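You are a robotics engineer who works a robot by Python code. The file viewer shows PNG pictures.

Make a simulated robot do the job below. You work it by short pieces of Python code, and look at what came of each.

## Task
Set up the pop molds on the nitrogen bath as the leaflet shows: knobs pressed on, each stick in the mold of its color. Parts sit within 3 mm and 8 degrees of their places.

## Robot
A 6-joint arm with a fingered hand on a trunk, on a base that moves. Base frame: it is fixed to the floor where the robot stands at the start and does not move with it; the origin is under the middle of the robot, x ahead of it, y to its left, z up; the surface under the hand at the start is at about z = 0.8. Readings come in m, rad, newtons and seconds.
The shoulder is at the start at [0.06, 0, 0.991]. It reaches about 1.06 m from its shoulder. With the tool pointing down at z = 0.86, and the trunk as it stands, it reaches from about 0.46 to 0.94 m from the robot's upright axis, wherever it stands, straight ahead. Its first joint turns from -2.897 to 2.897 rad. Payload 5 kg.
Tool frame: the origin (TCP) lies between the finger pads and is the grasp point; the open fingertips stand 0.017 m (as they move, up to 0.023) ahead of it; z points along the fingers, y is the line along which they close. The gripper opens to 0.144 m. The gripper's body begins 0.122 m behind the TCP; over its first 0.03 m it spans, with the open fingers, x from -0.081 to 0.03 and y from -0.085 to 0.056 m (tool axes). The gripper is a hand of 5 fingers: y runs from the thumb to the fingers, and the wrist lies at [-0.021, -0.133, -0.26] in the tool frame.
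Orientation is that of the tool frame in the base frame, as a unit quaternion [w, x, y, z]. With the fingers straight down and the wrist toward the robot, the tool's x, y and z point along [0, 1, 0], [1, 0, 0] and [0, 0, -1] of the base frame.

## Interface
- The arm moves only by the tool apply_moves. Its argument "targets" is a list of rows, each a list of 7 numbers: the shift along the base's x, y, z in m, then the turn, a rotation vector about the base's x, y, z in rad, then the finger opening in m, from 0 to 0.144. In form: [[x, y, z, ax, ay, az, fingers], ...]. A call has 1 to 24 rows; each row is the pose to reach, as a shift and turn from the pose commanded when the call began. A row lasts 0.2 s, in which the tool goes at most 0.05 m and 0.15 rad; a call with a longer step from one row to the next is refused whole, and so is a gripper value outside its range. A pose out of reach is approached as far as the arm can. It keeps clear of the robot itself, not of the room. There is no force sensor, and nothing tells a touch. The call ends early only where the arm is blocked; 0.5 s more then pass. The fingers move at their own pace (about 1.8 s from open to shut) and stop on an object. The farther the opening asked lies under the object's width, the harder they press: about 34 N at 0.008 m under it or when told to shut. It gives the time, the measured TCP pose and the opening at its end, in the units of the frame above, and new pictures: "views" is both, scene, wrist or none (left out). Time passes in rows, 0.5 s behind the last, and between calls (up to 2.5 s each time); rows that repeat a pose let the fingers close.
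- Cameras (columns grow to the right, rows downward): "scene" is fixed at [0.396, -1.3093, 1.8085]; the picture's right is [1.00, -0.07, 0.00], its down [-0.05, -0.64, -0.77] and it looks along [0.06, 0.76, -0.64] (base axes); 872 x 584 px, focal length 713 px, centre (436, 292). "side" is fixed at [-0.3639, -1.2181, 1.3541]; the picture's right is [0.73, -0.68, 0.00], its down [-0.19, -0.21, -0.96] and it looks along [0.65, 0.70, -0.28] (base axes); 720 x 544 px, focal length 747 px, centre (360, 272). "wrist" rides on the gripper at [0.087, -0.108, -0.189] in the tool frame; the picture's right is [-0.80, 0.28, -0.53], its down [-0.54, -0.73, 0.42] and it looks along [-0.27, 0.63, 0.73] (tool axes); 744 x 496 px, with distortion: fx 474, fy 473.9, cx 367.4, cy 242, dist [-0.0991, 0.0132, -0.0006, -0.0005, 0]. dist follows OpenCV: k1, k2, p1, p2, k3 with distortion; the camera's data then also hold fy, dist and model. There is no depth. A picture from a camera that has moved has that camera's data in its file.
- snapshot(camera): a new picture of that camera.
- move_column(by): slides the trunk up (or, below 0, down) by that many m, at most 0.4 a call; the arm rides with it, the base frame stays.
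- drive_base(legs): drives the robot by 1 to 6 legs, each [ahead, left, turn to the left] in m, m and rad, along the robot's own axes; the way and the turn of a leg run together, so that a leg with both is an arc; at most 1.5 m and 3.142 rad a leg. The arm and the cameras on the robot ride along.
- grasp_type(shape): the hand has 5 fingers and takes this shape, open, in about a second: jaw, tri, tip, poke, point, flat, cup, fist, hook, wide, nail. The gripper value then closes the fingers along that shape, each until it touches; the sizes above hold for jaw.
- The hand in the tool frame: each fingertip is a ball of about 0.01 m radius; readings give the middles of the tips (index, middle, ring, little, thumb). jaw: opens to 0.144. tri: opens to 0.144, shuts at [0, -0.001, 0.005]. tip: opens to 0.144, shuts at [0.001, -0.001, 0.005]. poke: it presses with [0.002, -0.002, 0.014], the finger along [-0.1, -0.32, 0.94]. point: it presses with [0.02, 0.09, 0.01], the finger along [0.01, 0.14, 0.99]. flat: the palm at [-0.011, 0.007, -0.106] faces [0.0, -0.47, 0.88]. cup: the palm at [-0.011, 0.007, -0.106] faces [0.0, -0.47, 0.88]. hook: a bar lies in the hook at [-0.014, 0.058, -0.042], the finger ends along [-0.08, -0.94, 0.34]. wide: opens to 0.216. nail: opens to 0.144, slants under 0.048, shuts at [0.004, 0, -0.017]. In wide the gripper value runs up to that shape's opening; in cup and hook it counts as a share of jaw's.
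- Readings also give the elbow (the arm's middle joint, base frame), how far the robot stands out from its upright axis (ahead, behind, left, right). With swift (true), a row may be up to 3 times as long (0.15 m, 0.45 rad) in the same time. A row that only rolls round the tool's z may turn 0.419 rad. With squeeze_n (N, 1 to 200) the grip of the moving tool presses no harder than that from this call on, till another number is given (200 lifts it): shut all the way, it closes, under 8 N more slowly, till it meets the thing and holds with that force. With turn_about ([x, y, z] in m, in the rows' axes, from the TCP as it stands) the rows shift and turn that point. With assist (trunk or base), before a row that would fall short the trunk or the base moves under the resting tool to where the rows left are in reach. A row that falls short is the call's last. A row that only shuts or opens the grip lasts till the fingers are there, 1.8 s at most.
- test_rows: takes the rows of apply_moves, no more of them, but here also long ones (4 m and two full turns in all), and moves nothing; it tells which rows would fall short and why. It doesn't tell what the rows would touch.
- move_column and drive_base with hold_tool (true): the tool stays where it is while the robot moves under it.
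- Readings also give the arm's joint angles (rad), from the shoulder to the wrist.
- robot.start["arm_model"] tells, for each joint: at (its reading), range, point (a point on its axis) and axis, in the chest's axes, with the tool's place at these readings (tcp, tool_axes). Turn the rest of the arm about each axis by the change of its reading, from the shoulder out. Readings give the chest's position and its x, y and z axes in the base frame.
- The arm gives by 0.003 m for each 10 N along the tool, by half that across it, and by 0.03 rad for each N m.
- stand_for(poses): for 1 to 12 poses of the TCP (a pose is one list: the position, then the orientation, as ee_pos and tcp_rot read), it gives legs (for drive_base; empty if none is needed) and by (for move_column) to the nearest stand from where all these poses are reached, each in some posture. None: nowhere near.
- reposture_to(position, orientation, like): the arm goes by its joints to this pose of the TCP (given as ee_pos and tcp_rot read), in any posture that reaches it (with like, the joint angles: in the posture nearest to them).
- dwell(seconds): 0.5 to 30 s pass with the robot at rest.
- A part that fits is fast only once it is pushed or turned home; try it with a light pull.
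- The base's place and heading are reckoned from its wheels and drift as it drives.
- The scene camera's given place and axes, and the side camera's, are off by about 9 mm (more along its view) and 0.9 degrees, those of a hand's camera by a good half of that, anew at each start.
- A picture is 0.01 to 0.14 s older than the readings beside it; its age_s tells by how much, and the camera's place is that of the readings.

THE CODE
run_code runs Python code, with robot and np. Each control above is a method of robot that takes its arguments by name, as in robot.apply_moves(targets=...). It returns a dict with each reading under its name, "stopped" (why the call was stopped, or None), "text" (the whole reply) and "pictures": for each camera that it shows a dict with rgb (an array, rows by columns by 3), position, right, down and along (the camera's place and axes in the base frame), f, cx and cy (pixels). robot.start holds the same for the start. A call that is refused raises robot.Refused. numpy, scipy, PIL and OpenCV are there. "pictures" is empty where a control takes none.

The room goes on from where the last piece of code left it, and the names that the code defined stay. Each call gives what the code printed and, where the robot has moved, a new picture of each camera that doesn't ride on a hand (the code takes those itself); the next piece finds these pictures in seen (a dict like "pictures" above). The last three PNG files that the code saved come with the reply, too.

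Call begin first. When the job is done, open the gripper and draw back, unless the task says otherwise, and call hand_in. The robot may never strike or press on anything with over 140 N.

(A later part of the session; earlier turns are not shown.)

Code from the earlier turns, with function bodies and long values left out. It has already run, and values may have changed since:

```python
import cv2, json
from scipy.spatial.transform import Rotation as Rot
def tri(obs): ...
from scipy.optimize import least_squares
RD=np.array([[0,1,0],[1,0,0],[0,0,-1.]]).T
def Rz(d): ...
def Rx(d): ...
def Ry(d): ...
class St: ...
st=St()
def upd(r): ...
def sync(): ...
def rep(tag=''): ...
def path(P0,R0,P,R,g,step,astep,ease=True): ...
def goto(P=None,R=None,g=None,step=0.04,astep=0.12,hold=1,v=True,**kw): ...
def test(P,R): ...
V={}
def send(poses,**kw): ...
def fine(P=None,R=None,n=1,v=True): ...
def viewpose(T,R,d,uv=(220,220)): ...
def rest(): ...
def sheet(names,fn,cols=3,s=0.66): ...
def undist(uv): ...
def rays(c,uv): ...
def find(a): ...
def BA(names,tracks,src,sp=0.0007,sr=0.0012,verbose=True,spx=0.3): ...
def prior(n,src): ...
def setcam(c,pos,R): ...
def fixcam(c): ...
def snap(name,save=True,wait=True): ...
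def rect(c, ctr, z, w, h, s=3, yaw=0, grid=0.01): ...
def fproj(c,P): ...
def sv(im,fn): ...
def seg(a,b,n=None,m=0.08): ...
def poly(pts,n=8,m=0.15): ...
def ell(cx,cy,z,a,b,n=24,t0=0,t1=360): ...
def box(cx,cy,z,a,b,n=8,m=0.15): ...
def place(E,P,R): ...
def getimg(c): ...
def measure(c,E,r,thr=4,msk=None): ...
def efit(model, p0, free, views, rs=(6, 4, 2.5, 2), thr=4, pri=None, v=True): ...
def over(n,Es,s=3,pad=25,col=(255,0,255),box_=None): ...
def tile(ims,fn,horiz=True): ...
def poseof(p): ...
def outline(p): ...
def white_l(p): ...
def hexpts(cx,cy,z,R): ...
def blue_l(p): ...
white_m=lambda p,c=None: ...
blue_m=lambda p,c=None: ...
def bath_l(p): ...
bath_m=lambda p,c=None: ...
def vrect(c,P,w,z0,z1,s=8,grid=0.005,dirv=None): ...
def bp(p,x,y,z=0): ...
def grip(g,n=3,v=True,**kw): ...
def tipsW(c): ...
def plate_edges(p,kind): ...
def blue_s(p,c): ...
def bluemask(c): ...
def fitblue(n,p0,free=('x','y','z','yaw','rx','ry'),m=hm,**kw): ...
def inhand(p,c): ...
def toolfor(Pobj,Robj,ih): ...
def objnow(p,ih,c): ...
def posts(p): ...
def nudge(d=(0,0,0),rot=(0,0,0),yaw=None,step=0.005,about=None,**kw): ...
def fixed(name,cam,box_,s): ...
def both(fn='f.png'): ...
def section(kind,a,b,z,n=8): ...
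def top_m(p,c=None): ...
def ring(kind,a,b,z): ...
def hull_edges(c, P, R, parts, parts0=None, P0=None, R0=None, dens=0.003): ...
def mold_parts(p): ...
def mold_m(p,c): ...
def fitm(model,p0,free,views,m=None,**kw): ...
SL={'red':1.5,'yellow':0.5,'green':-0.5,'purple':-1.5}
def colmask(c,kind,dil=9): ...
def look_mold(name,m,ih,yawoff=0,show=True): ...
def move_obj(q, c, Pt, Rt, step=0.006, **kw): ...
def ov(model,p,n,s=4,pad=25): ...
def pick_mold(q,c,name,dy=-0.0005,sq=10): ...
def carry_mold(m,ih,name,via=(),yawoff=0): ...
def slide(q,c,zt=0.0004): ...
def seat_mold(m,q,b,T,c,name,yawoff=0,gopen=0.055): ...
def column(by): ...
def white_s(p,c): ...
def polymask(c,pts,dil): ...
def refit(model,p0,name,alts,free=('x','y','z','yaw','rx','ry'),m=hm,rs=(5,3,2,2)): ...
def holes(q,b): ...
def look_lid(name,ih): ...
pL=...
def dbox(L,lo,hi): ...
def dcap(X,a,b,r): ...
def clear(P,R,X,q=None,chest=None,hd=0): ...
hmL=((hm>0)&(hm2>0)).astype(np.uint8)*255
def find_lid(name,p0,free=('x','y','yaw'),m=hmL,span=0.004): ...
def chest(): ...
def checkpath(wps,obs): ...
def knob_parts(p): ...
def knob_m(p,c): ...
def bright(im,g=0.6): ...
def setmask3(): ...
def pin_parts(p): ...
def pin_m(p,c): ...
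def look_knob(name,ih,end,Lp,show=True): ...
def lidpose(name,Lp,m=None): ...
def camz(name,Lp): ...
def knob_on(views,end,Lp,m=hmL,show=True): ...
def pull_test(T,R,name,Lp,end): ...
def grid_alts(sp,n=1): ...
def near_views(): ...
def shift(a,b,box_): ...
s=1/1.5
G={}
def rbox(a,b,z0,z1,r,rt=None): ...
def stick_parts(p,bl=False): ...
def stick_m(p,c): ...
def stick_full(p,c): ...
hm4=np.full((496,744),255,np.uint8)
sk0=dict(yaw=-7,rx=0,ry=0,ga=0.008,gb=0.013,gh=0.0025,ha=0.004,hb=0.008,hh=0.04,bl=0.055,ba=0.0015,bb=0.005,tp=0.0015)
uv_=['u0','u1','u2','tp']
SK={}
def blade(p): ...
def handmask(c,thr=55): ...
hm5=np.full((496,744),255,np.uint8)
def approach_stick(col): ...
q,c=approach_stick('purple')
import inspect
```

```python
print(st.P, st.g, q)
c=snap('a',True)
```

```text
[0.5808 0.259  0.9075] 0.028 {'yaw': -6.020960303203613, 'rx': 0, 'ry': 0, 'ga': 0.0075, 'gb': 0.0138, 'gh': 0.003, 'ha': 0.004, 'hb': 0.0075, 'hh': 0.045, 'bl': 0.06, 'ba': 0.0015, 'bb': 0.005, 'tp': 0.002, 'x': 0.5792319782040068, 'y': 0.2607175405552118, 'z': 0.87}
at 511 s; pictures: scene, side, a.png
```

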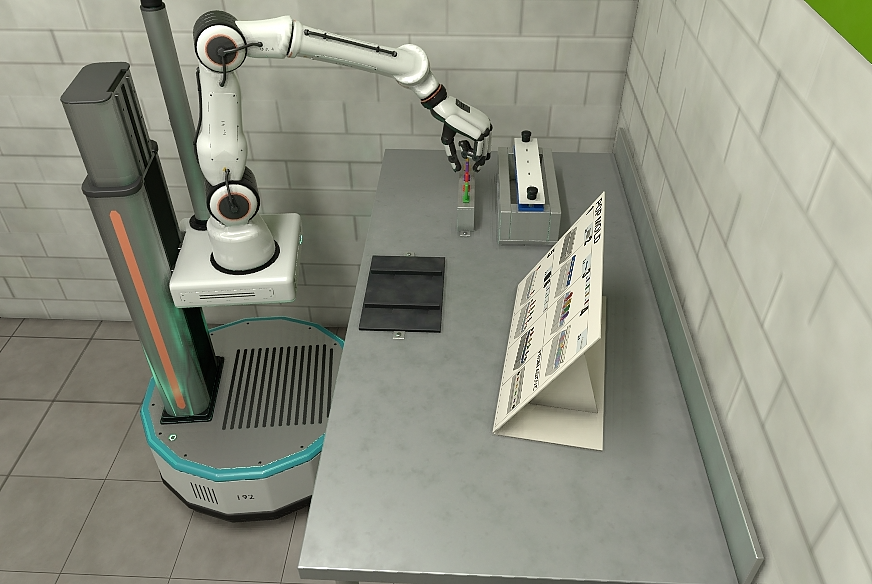

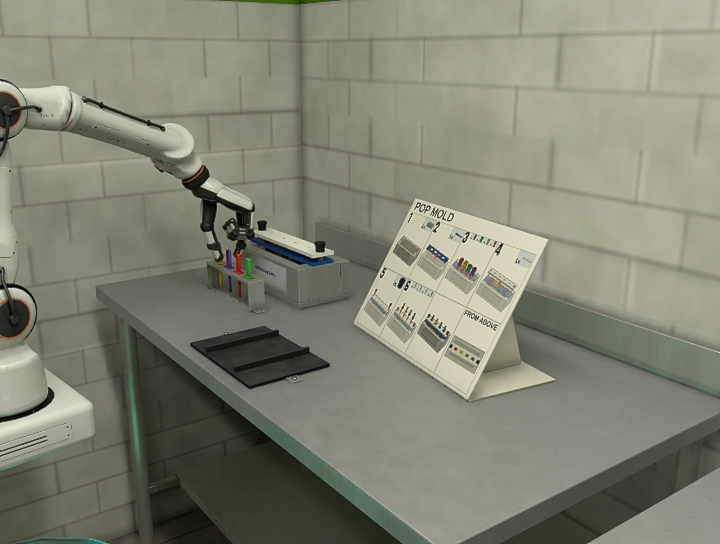

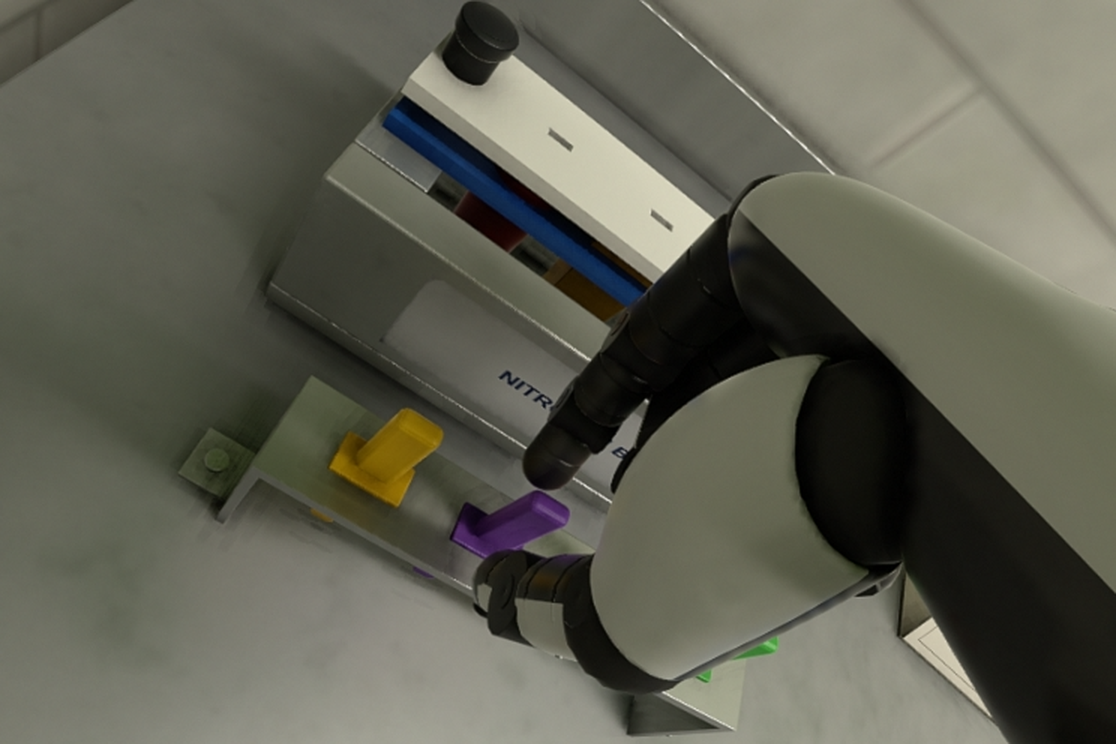

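```python
goto(st.P+st.R@[0.001,0,0],v=False)
grip(0.0,n=5,squeeze_n=10)
c=snap('p2',True)
q2=fitm(stick_m,q,['x','y'],['p2'],hm4,rs=(4,3,2));print(inhand(q2,c)[0])
tile([ov(stick_m,q2,'p2',6,40)],'b.png')
```

```text
grip 0.0 -> 0.0036 [[0.0018, 0.0116, 0.0061], [-0.012, -0.004, -0.0825], [-0.0359, -0.0083, -0.0919], [-0.052, -0.0083, -0.1002], [-0.0003, -0.0119, 0.0036]]
{'x': 0.5793, 'y': 0.2598} n 26 med 0.2
[-0.0006 -0.0002  0.0364]
at 514 s; pictures: scene, side, p2.png, b.png
```

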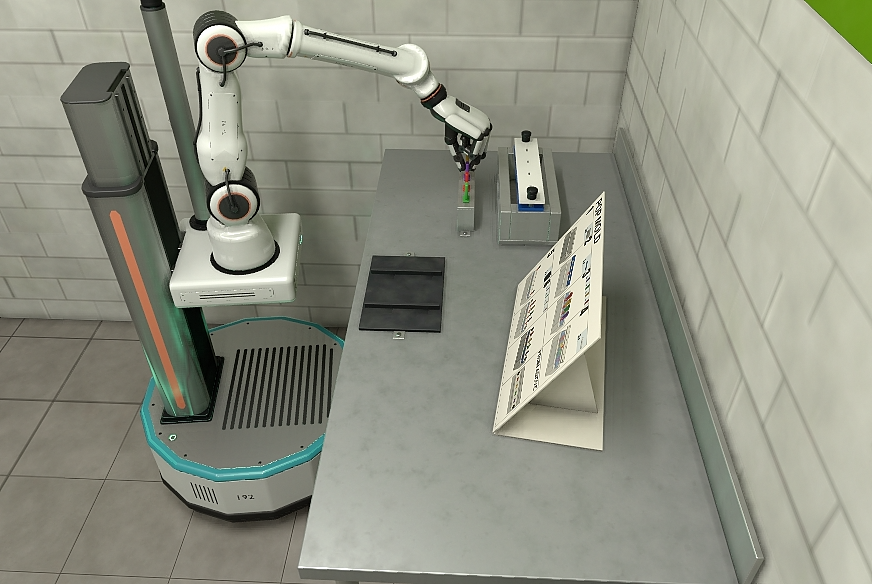

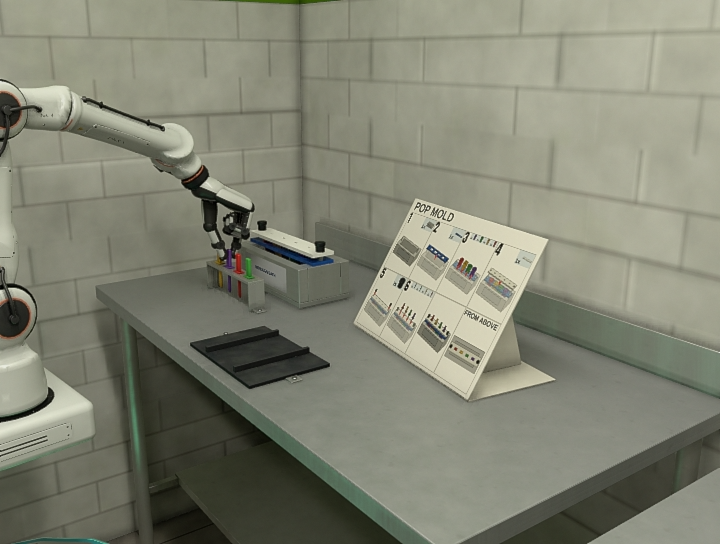

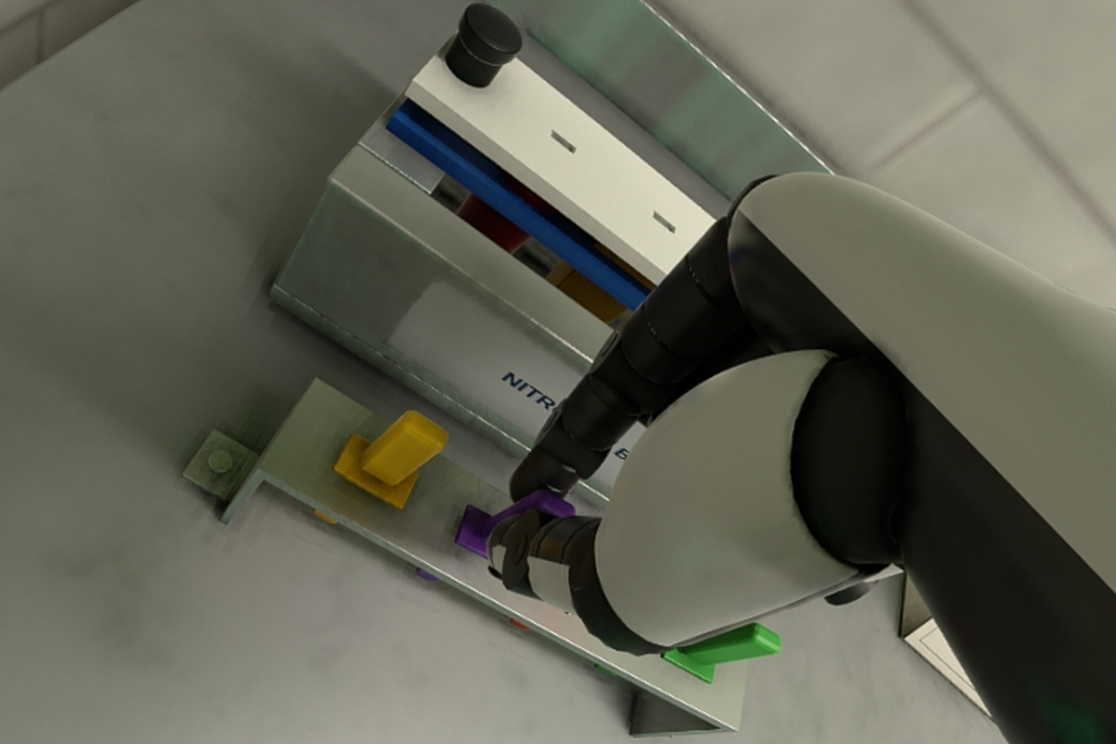

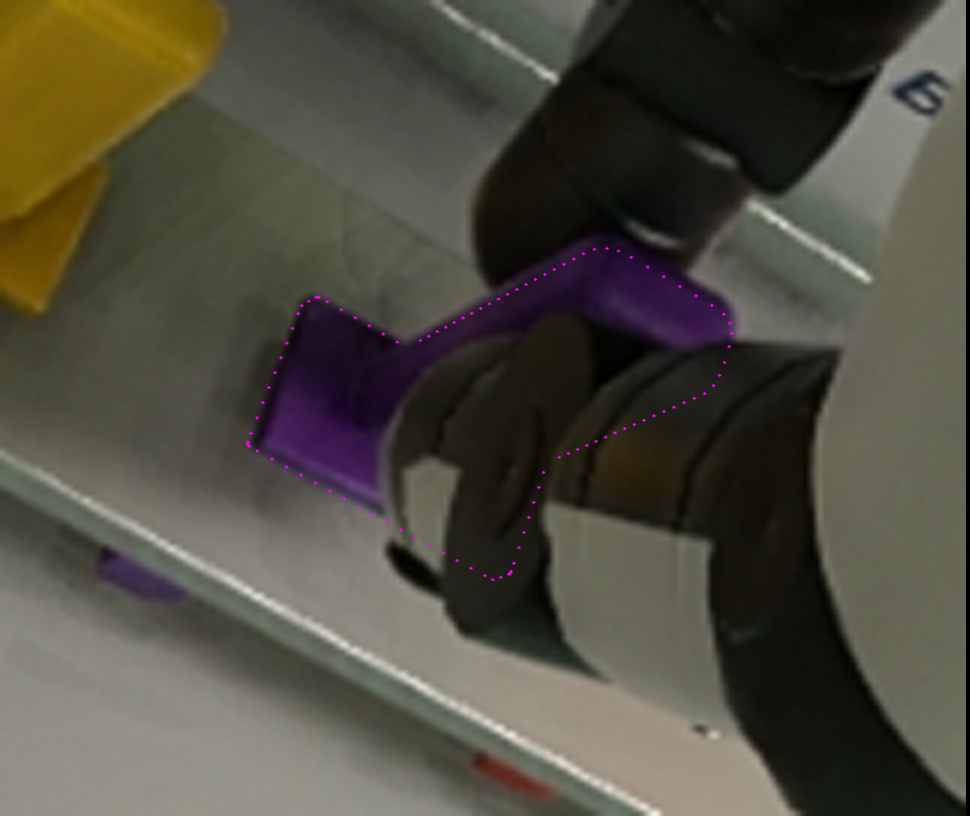

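```python
ih0=inhand(q2,c)
goto(st.P+[0,0,0.03],step=0.006,v=False);c=snap('p3',False)
a1=ov(stick_full,objnow(q2,ih0,c),'p3',4,40) if V['p3'].update(p_vis=objnow(q2,ih0,c)) is None else None
goto(st.P+[0,0,0.05],step=0.008,v=False);c=snap('p4',True)
q4=objnow(q2,ih0,c);V['p4']['p_vis']=q4
tile([a1,ov(stick_full,q4,'p4',4,40)],'b.png');print(st.last['gripper_width'])
```

```text
0.0034
at 519 s; pictures: scene, side, p4.png, b.png
```

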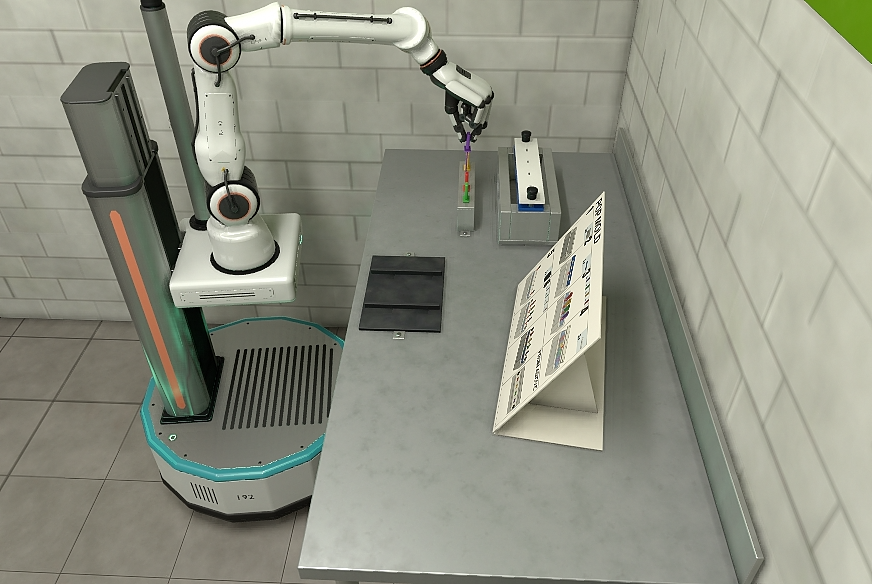

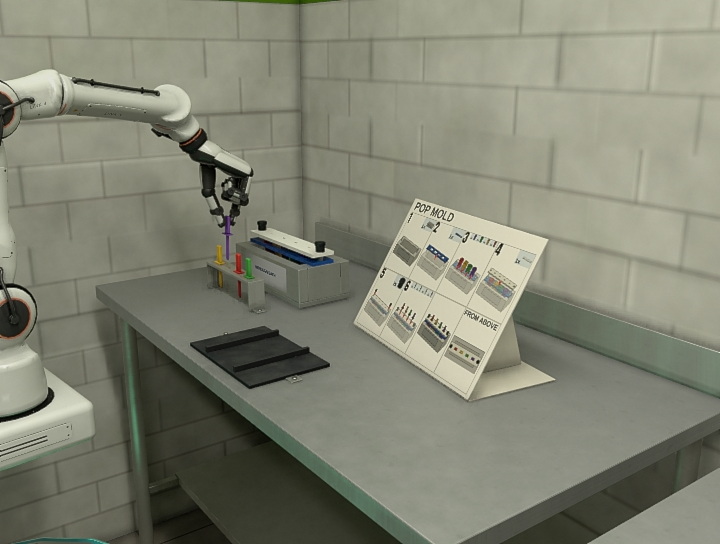

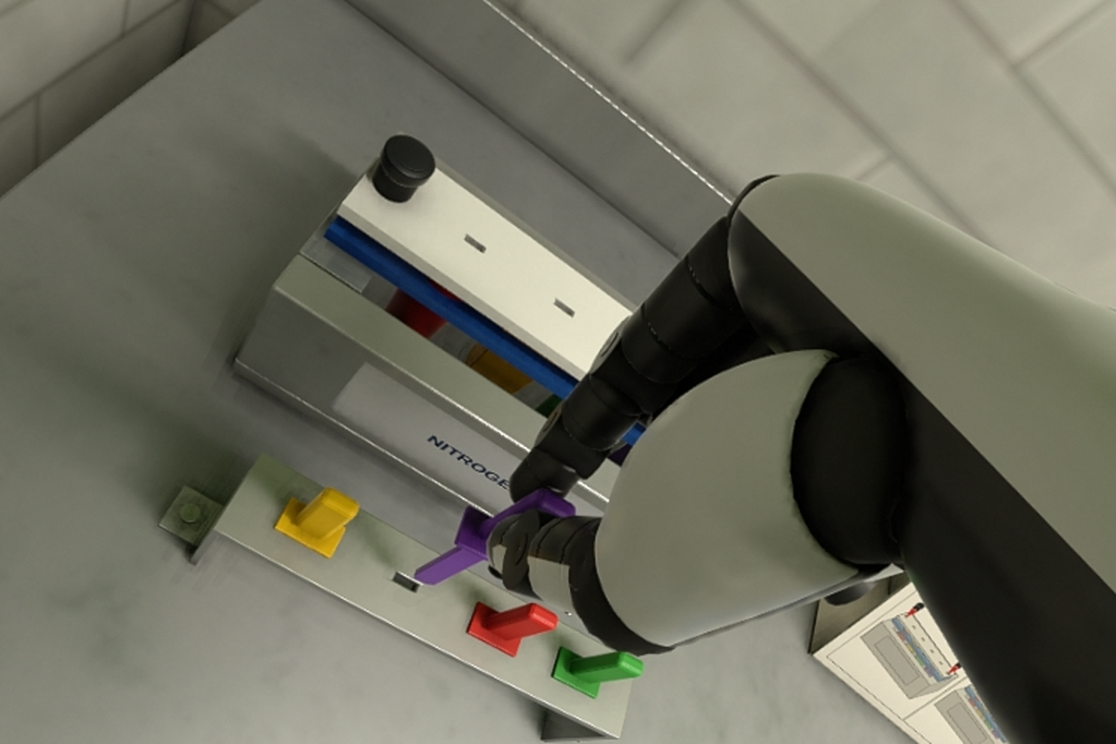

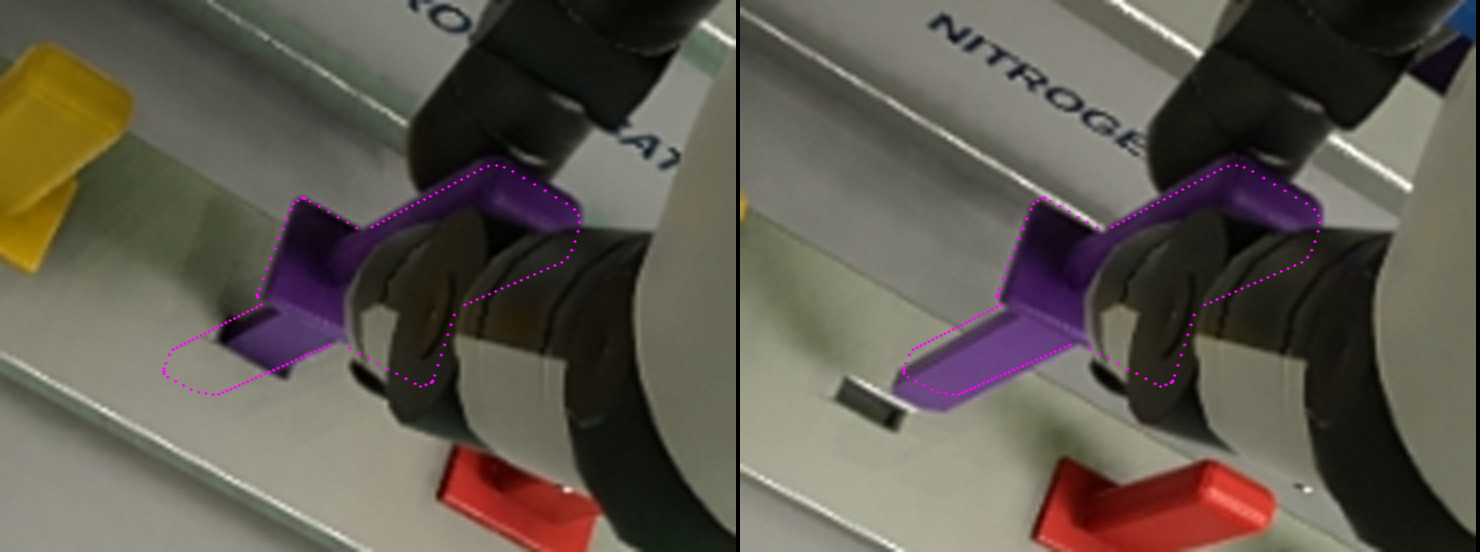

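```python
qa=fitm(stick_full,q4,['x','y','rx','ry','yaw'],['p4'],hm4,rs=(6,4,3,2))
qb=fitm(stick_full,qa,['x','y','rx','ry','yaw','bl'],['p4'],hm4,rs=(4,3,2))
qc=fitm(stick_full,qb,['x','y','rx','ry','yaw','bl','ba','bb','tp'],['p4'],hm4,rs=(3,2))
tile([ov(stick_full,qa,'p4',7,15),ov(stick_full,qc,'p4',7,15)],'b.png')
print(inhand(qa,c)[0],inhand(qc,c)[0])
```

```text
{'x': 0.5794, 'y': 0.2596, 'rx': 1.0653, 'ry': 3.8288, 'yaw': -3.1856} n 78 med 0.18
{'x': 0.5797, 'y': 0.2593, 'rx': -1.9407, 'ry': 0.2111, 'yaw': -3.7401, 'bl': 0.071} n 80 med 0.09
{'x': 0.5794, 'y': 0.2595, 'rx': -0.3021, 'ry': 2.0384, 'yaw': -4.4588, 'bl': 0.0649, 'ba': 0.0014, 'bb': 0.0049, 'tp': 0.0026} n 89 med 0.06
[-0.0007 -0.      0.0364] [-0.0009 -0.0001  0.0364]
at 519 s; pictures: b.png
```

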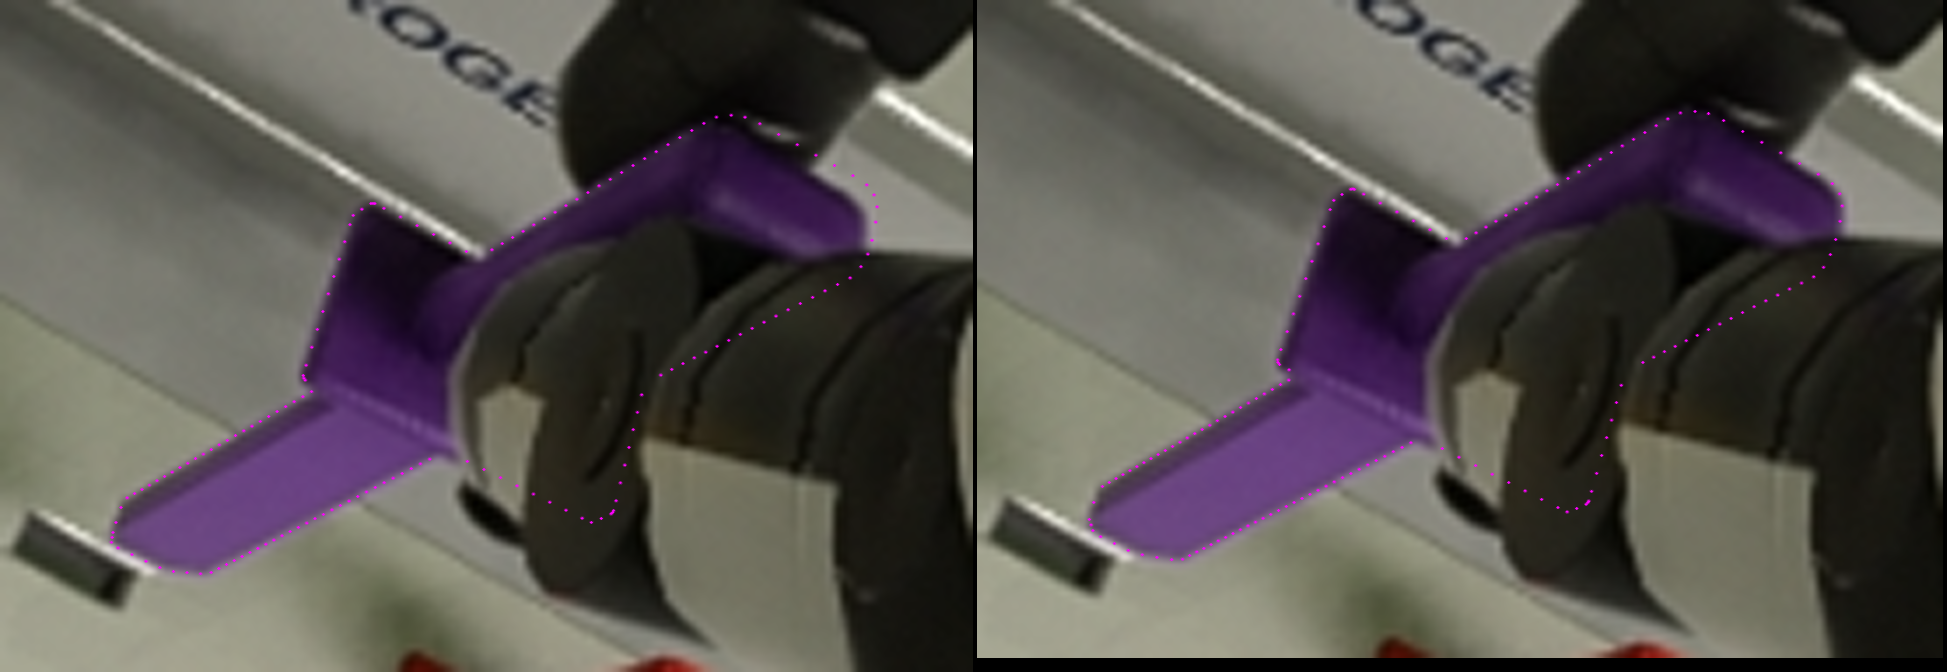

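```python
ims=[]
for bl in (0.06,0.065):
    qq=dict(q,bl=bl,tp=0.0026);V['a']['p_vis']=qq
    ims.append(ov(stick_full,qq,'a',6,12))
qq=dict(q,bl=0.065,tp=0.0026);V['purple0']['p_vis']=qq;ims.append(ov(stick_full,qq,'purple0',6,12))
tile(ims,'a.png')
tile([fixed('sc','scene',(440,110,500,200),9),fixed('sd','side',(200,195,260,285),9)],'b.png')
```

```text
at 519 s; pictures: b.png
```

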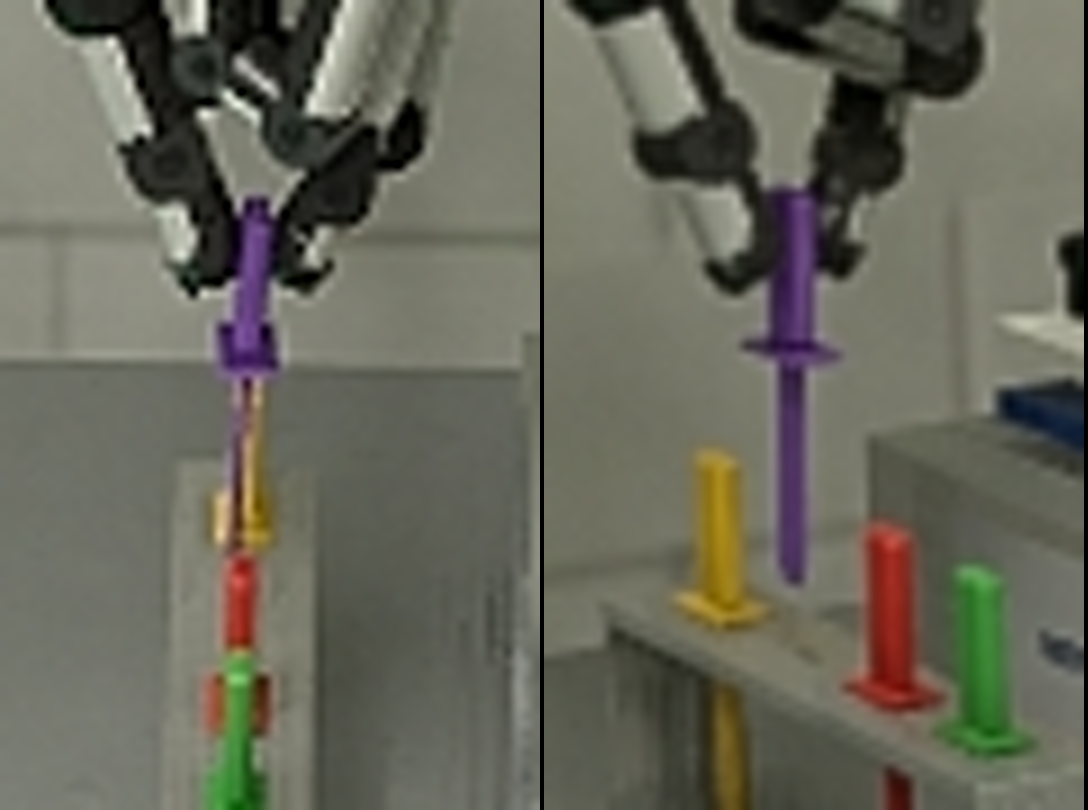

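View a.png

```text
The path a.png is not an absolute path, it should start with `/`. Maybe you meant /a.png?
```

```python
tile(ims,'c.png')
import os;print(os.getcwd())
print([k for k in V][-40:])
```

```text
/workdir/runs/start0
['n5', 'n6', 'n7', 'n8', 'n9', 'n10', 'n11', 'n12', 'n13', 'n14_0', 'n14_1', 'n14_2', 'o1', 'o2', 'pu0', 'pu1', 'pu2', 'pu3', 'pu4', 'j1', 'j2', 'j3', 'j4', 'j5', 'j6', 'j7', 'j8', 'j9', 'j10', 'j11', 'j12', 'j13', 'j14', 'u0', 'u1', 'u2', 'tp', 'purple0', 'purple1', 'a']
at 519 s; pictures: none, as the robot has not moved
```

```python
print([i.shape for i in ims], os.listdir('.')[:10]); tile([cv2.resize(i,None,fx=0.6,fy=0.6,interpolation=cv2.INTER_AREA) for i in ims],'b.png')
```

```text
[(498, 762, 3), (504, 780, 3), (456, 696, 3)] ['g10b.png', 'p1.png', 'r3.png', 'p3.png', 'now.json', '.link', 'b4.png', 'u0.png', 's0.png', 'g10c.png']
at 519 s; pictures: b.png
```

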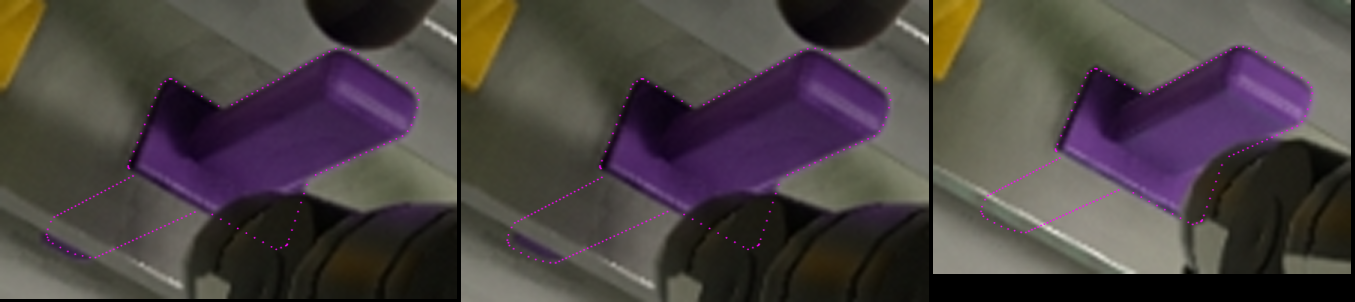

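```python
sk0.update(bl=0.064,tp=0.0026,ba=0.0014,bb=0.0049)
for k in SK: SK[k].update(bl=0.064,tp=0.0026,ba=0.0014,bb=0.0049)
qs=fitm(stick_full,dict(qc,bl=0.064,tp=0.0026),['x','y','rx','ry','yaw'],['p4'],hm4,rs=(3,2))
ih=inhand(qs,V['p4']);ZH=ih[0][2]
def hover_slot(col,ih,h=0.017):
    S=bp(pL,0,SL[col]*0.0578,0);print('slot',S)
    P,R=toolfor(np.array([S[0],S[1],0.9231+0.064+h]),Rz(pL['yaw']),ih)
    goto((st.P[0],st.P[1],1.045),step=0.02,v=False)
    mid=np.array([0.645+0.12*(P[1]-0.2),st.P[1],1.045]);goto(mid,R,step=0.025,v=False,hold=0)
    goto((0.645+0.12*(P[1]-0.2),P[1],1.045),R,step=0.025,v=False,hold=0)
    goto(P,R,step=0.02,v=False)
print(pL, bp(pL,0,0,0))
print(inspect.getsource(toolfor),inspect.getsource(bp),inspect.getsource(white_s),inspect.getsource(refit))
```

```text
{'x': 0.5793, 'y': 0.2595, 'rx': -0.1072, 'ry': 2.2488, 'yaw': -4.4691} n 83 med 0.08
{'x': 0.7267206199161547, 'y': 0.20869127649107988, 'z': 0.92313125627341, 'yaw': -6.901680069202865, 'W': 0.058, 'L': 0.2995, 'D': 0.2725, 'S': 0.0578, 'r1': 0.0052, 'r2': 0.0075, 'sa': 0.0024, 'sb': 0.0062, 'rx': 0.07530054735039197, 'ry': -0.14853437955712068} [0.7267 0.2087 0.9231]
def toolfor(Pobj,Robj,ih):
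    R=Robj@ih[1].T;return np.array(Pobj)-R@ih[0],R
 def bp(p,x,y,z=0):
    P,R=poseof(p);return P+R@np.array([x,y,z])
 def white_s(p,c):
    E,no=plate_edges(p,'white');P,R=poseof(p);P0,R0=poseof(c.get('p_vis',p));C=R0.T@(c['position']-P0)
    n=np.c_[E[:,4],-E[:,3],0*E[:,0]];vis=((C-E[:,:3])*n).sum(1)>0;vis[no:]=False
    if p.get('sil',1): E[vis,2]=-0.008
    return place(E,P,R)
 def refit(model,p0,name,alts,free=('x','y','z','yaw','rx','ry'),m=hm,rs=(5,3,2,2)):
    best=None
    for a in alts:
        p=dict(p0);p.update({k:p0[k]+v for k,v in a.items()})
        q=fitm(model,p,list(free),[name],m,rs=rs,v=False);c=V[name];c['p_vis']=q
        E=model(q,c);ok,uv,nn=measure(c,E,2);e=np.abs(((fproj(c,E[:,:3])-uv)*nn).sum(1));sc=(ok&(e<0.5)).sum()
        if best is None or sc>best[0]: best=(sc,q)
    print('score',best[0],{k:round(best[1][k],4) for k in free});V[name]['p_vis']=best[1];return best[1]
at 519 s; pictures: none, as the robot has not moved
```

```python
hover_slot('purple',ih)
def look(name,col,ih,Lp,span=0.003,free=('x','y','yaw'),save=True,sfree=('x','y','rx','ry','yaw')):
    c=snap(name,save)
    q=objnow(dict(sk0),ih,c)
    q=fitm(stick_full,q,list(sfree),[name],hm4,rs=(3,2,2),v=False,pri=dict(yaw=5,rx=5,ry=5))
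    m=hm4.copy()
    V[name]['p_vis']=q;uv=fproj(c,np.vstack(stick_parts(q,1))@poseof(q)[1].T+poseof(q)[0]).astype(np.int32)
    mm=np.zeros_like(m);cv2.fillConvexPoly(mm,cv2.convexHull(uv),255);m[cv2.dilate(mm,np.ones((9,9)))>0]=0
    L=find_lid(name,Lp,free,m,span)
    PL,RL=poseof(L);P,R=poseof(q);S=np.array([0,SL[col]*0.0578,0])
    tip=RL.T@(P+R@[0,0,-q['bl']]-PL)-S;org=RL.T@(P-PL)-S
    print('tip',(tip*1e3).round(1),'guard',(org*1e3).round(1),'ang',Rot.from_matrix(RL.T@R).as_euler('ZXY',degrees=True).round(1),'inhand',(inhand(q,c)[0]*1e3).round(1))
    V[name]['p_vis']=q;Es=stick_full(q,c);V[name]['p_vis']=L;El=white_s(L,c)
    return q,L,c,np.vstack([Es,El])
q5,L5,c,E=look('p5','purple',ih,pL)
tile([over('p5',E,3,20)],'b.png')
```

```text
slot [0.7163 0.1226 0.923 ]
score 124 {'x': 0.7247, 'y': 0.2094, 'yaw': -6.8732}
tip [ 1.3  0.6 14.6] guard [ 1.2  0.7 78.6] ang [-0.5 -0.1 -0.1] inhand [-0.6 -0.7 36.4]
at 527 s; pictures: scene, side, p5.png, b.png
```

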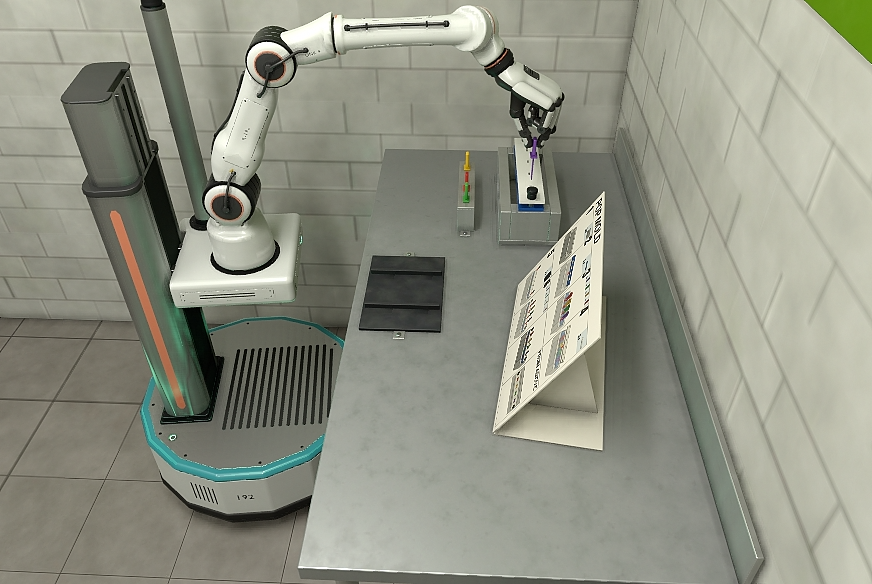

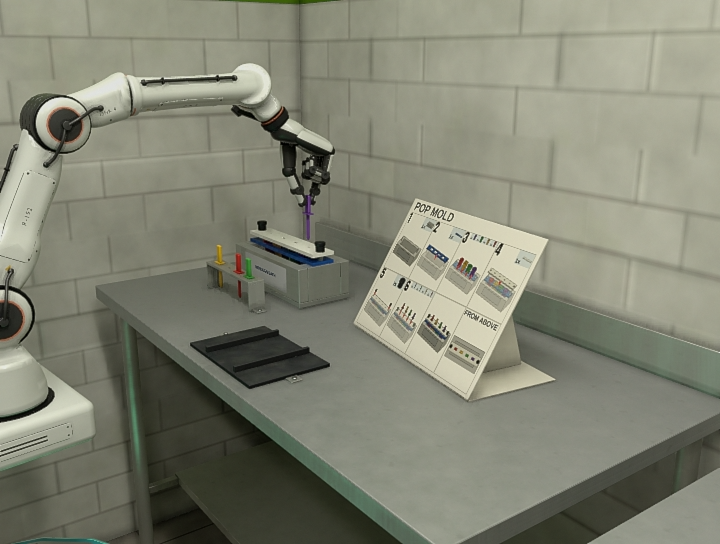

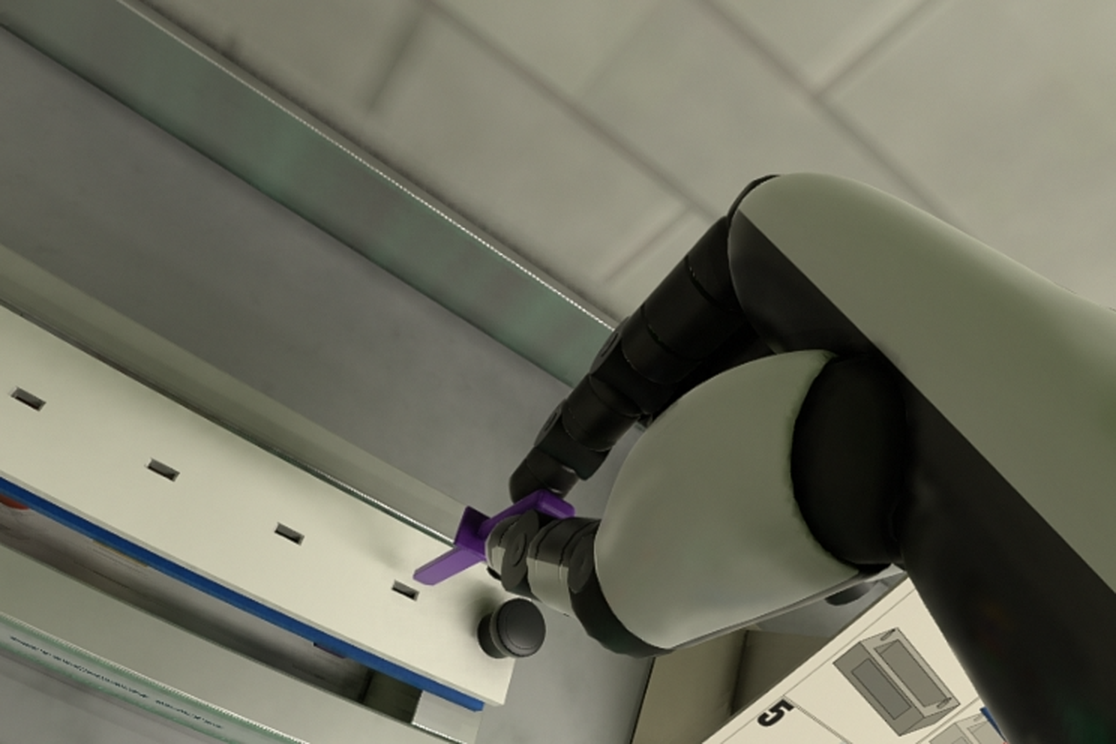

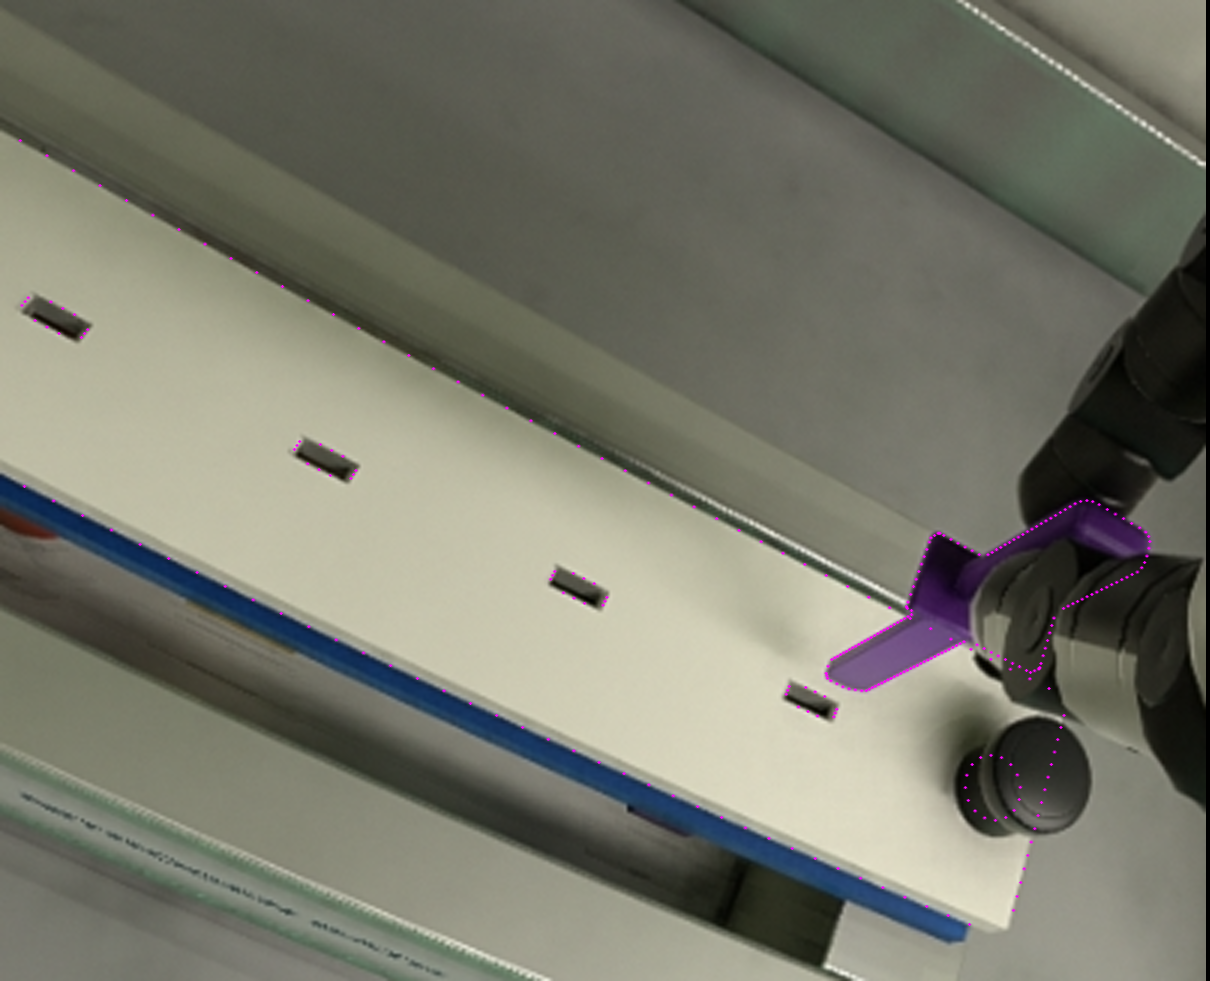

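```python
def servo(q,L,c,col,h,step=0.004,ang=True):
    PL,RL=poseof(L);P,R=poseof(q)
    Rt=Rz(L['yaw']) if ang else R
    tip=PL+RL@[0,SL[col]*0.0578,h]
    move_obj(q,c,tip+Rt@[0,0,q['bl']],Rt,step=step,v=False)
m_=V['p5']['mask']
L5b=fitm(white_s,L5,['x','y','z','yaw','rx','ry'],['p5'],m_,rs=(3,2,2))
ih=inhand(q5,c)
servo(q5,L5,c,'purple',0.004)
q6,L6,c,E=look('p6','purple',ih,L5,span=0.001,free=('x','y','z','yaw','rx','ry'),save=False)
def zoomtip(name,E,q,s=10,r=40):
    P,R=poseof(q);u=fproj(V[name],(P+R@[0,0,-q['bl']*0.8])[None])[0].astype(int)
    b=(u[0]-r,u[1]-r,u[0]+r,u[1]+r)
    raw=cv2.resize(V[name]['rgb'][b[1]:b[3],b[0]:b[2]],None,fx=s,fy=s,interpolation=cv2.INTER_CUBIC)
    return [over(name,E,s,0,b),raw]
tile(zoomtip('p6',E,q6,8),'b.png')
```

```text
{'x': 0.725, 'y': 0.2092, 'z': 0.9221, 'yaw': -6.9543, 'rx': -0.131, 'ry': -0.6765} n 136 med 0.11
score 115 {'x': 0.7247, 'y': 0.2101, 'z': 0.9224, 'yaw': -6.9323, 'rx': -0.067, 'ry': -0.713}
tip [-1.3 -0.9  5.8] guard [-0.1 -1.  69.8] ang [0.5 0.1 1. ] inhand [-0.6 -0.7 36.4]
Traceback (most recent call last):
  File "code93", line 16, in <module>
    tile(zoomtip('p6',E,q6,8),'b.png')
         ~~~~~~~^^^^^^^^^^^^^
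  File "code93", line 15, in zoomtip
    return [over(name,E,s,0,b),raw]
            ~~~~^^^^^^^^^^^^^^
  File "code14", line 53, in over
    if np.abs(a).max()<1e4: cv2.circle(im,tuple((a*16).astype(int)),14,col,-1,cv2.LINE_AA,4)
                            ~~~~~~~~~~^^^^^^^^^^^^^^^^^^^^^^^^^^^^^^^^^^^^^^^^^^^^^^^^^^^^^^
cv2.error: OpenCV(4.12.0) :-1: error: (-5:Bad argument) in function 'circle'
> Overload resolution failed:
>  - Scalar value for argument 'color' is not numeric
>  - Scalar value for argument 'color' is not numeric
at 529 s; pictures: scene, side
```

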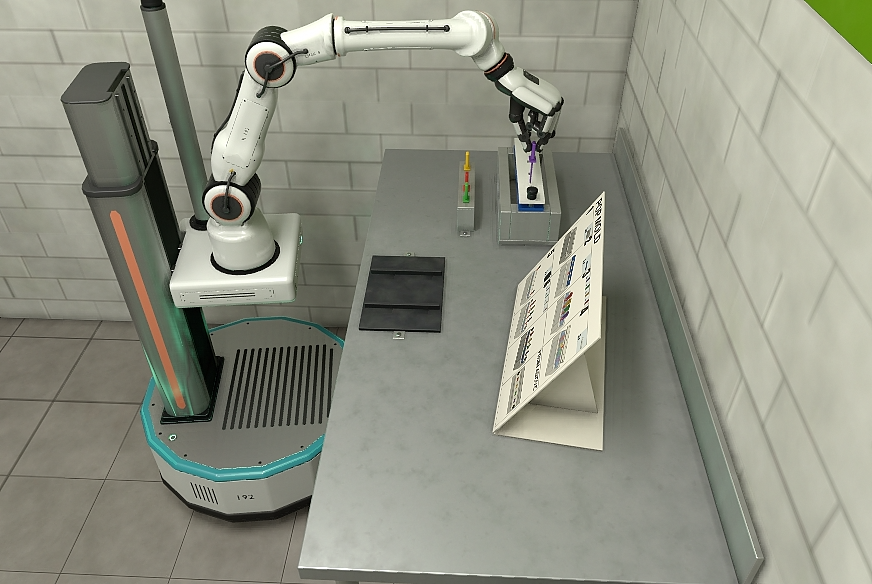

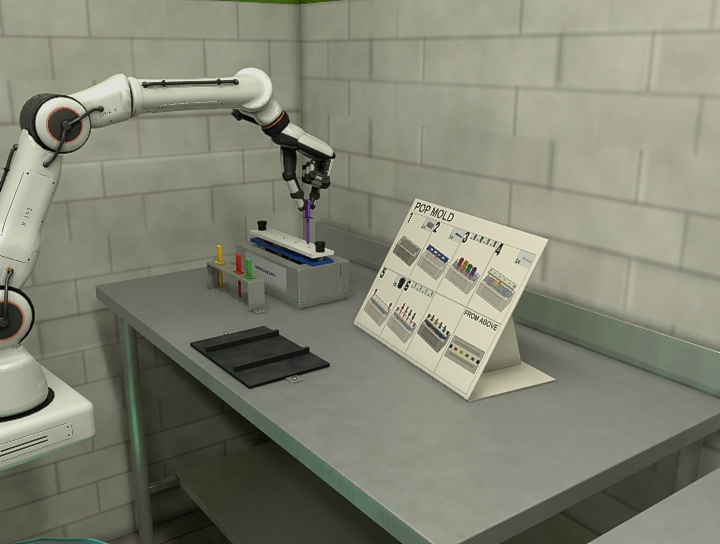

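```python
def zoomtip(name,E,q,s=10,r=40):
    P,R=poseof(q);u=fproj(V[name],(P+R@[0,0,-q['bl']*0.8])[None])[0].astype(int)
    b=(u[0]-r,u[1]-r,u[0]+r,u[1]+r)
    raw=cv2.resize(V[name]['rgb'][b[1]:b[3],b[0]:b[2]],None,fx=s,fy=s,interpolation=cv2.INTER_CUBIC)
    return [over(name,E,s=s,pad=0,box_=b),raw]
tile(zoomtip('p6',E,q6,8),'b.png')
tile([fixed('sc','scene',(505,130,560,210),9),fixed('sd','side',(280,190,335,270),9)],'c.png')
```

```text
at 529 s; pictures: b.png, c.png
```

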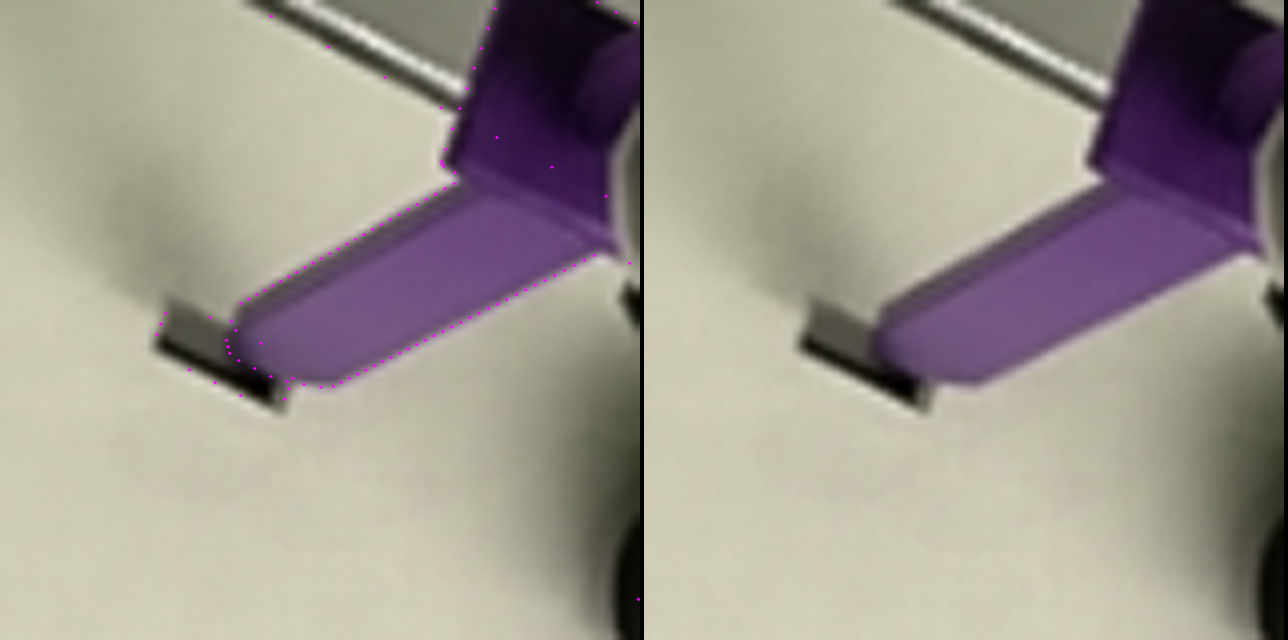

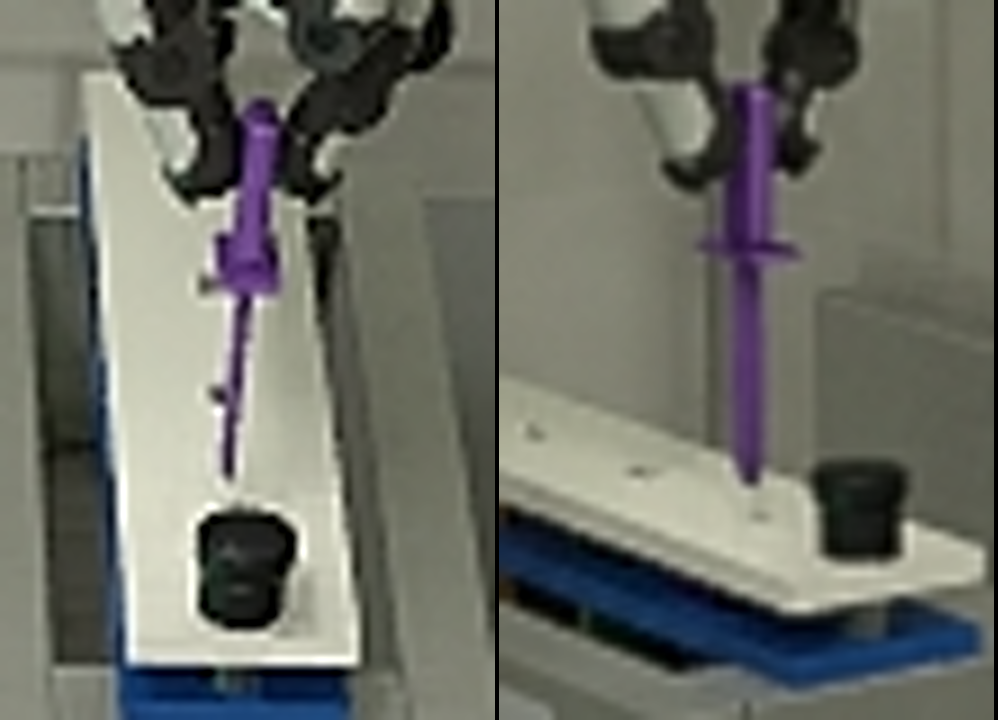

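```python
def fixavg(name,cam,n=1):
    cs=[robot.snapshot(camera=cam)['pictures'][cam] for _ in range(n)]
    c=dict(cs[0]);c['rgb']=np.mean([k['rgb'] for k in cs],0).round().astype(np.uint8);V[name]=c;return c
def lid_align(name,L,off=(0,0),span=8):
    c=V[name];c['p_vis']=L;cx,cy=c['cx'],c['cy'];best=None
    E=white_s(L,c)
    for a in np.arange(-span,span+1,2.):
        for b in np.arange(-span,span+1,2.):
            c['cx'],c['cy']=cx+off[0]+a,cy+off[1]+b
            for r in (2,1.5):
                ok,uv,nn=measure(c,E,r);e=((uv-fproj(c,E[:,:3]))*nn).sum(1)
                s=least_squares(lambda x:(e-nn@x)[ok],[0,0],loss='cauchy',f_scale=0.3).x
                c['cx']+=s[0];c['cy']+=s[1]
            ok,uv,nn=measure(c,E,1.5);e=((uv-fproj(c,E[:,:3]))*nn).sum(1);sc=(ok&(abs(e)<0.35)).sum()
            if best is None or sc>best[0]: best=(sc,c['cx'],c['cy'])
    c['cx'],c['cy']=best[1:];print(name,best[0],len(E),round(best[1]-cx,2),round(best[2]-cy,2));return best[1]-cx,best[2]-cy
fixavg('sc','scene');fixavg('sd','side')
osc=lid_align('sc',L6,span=12);osd=lid_align('sd',L6,span=12)
ims=[]
for n,b in (('sc',(505,130,560,210)),('sd',(245,190,335,270))):
    V[n]['p_vis']=L6;El=white_s(L6,V[n]);V[n]['p_vis']=q6;Es=stick_full(q6,V[n]);ims.append(over(n,np.vstack([El,Es[::2]]),s=11,pad=0,box_=b))
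tile(ims,'b.png')
```

```text
sc 110 212 4.33 2.8
sd 142 212 -0.69 4.03
at 529 s; pictures: b.png
```

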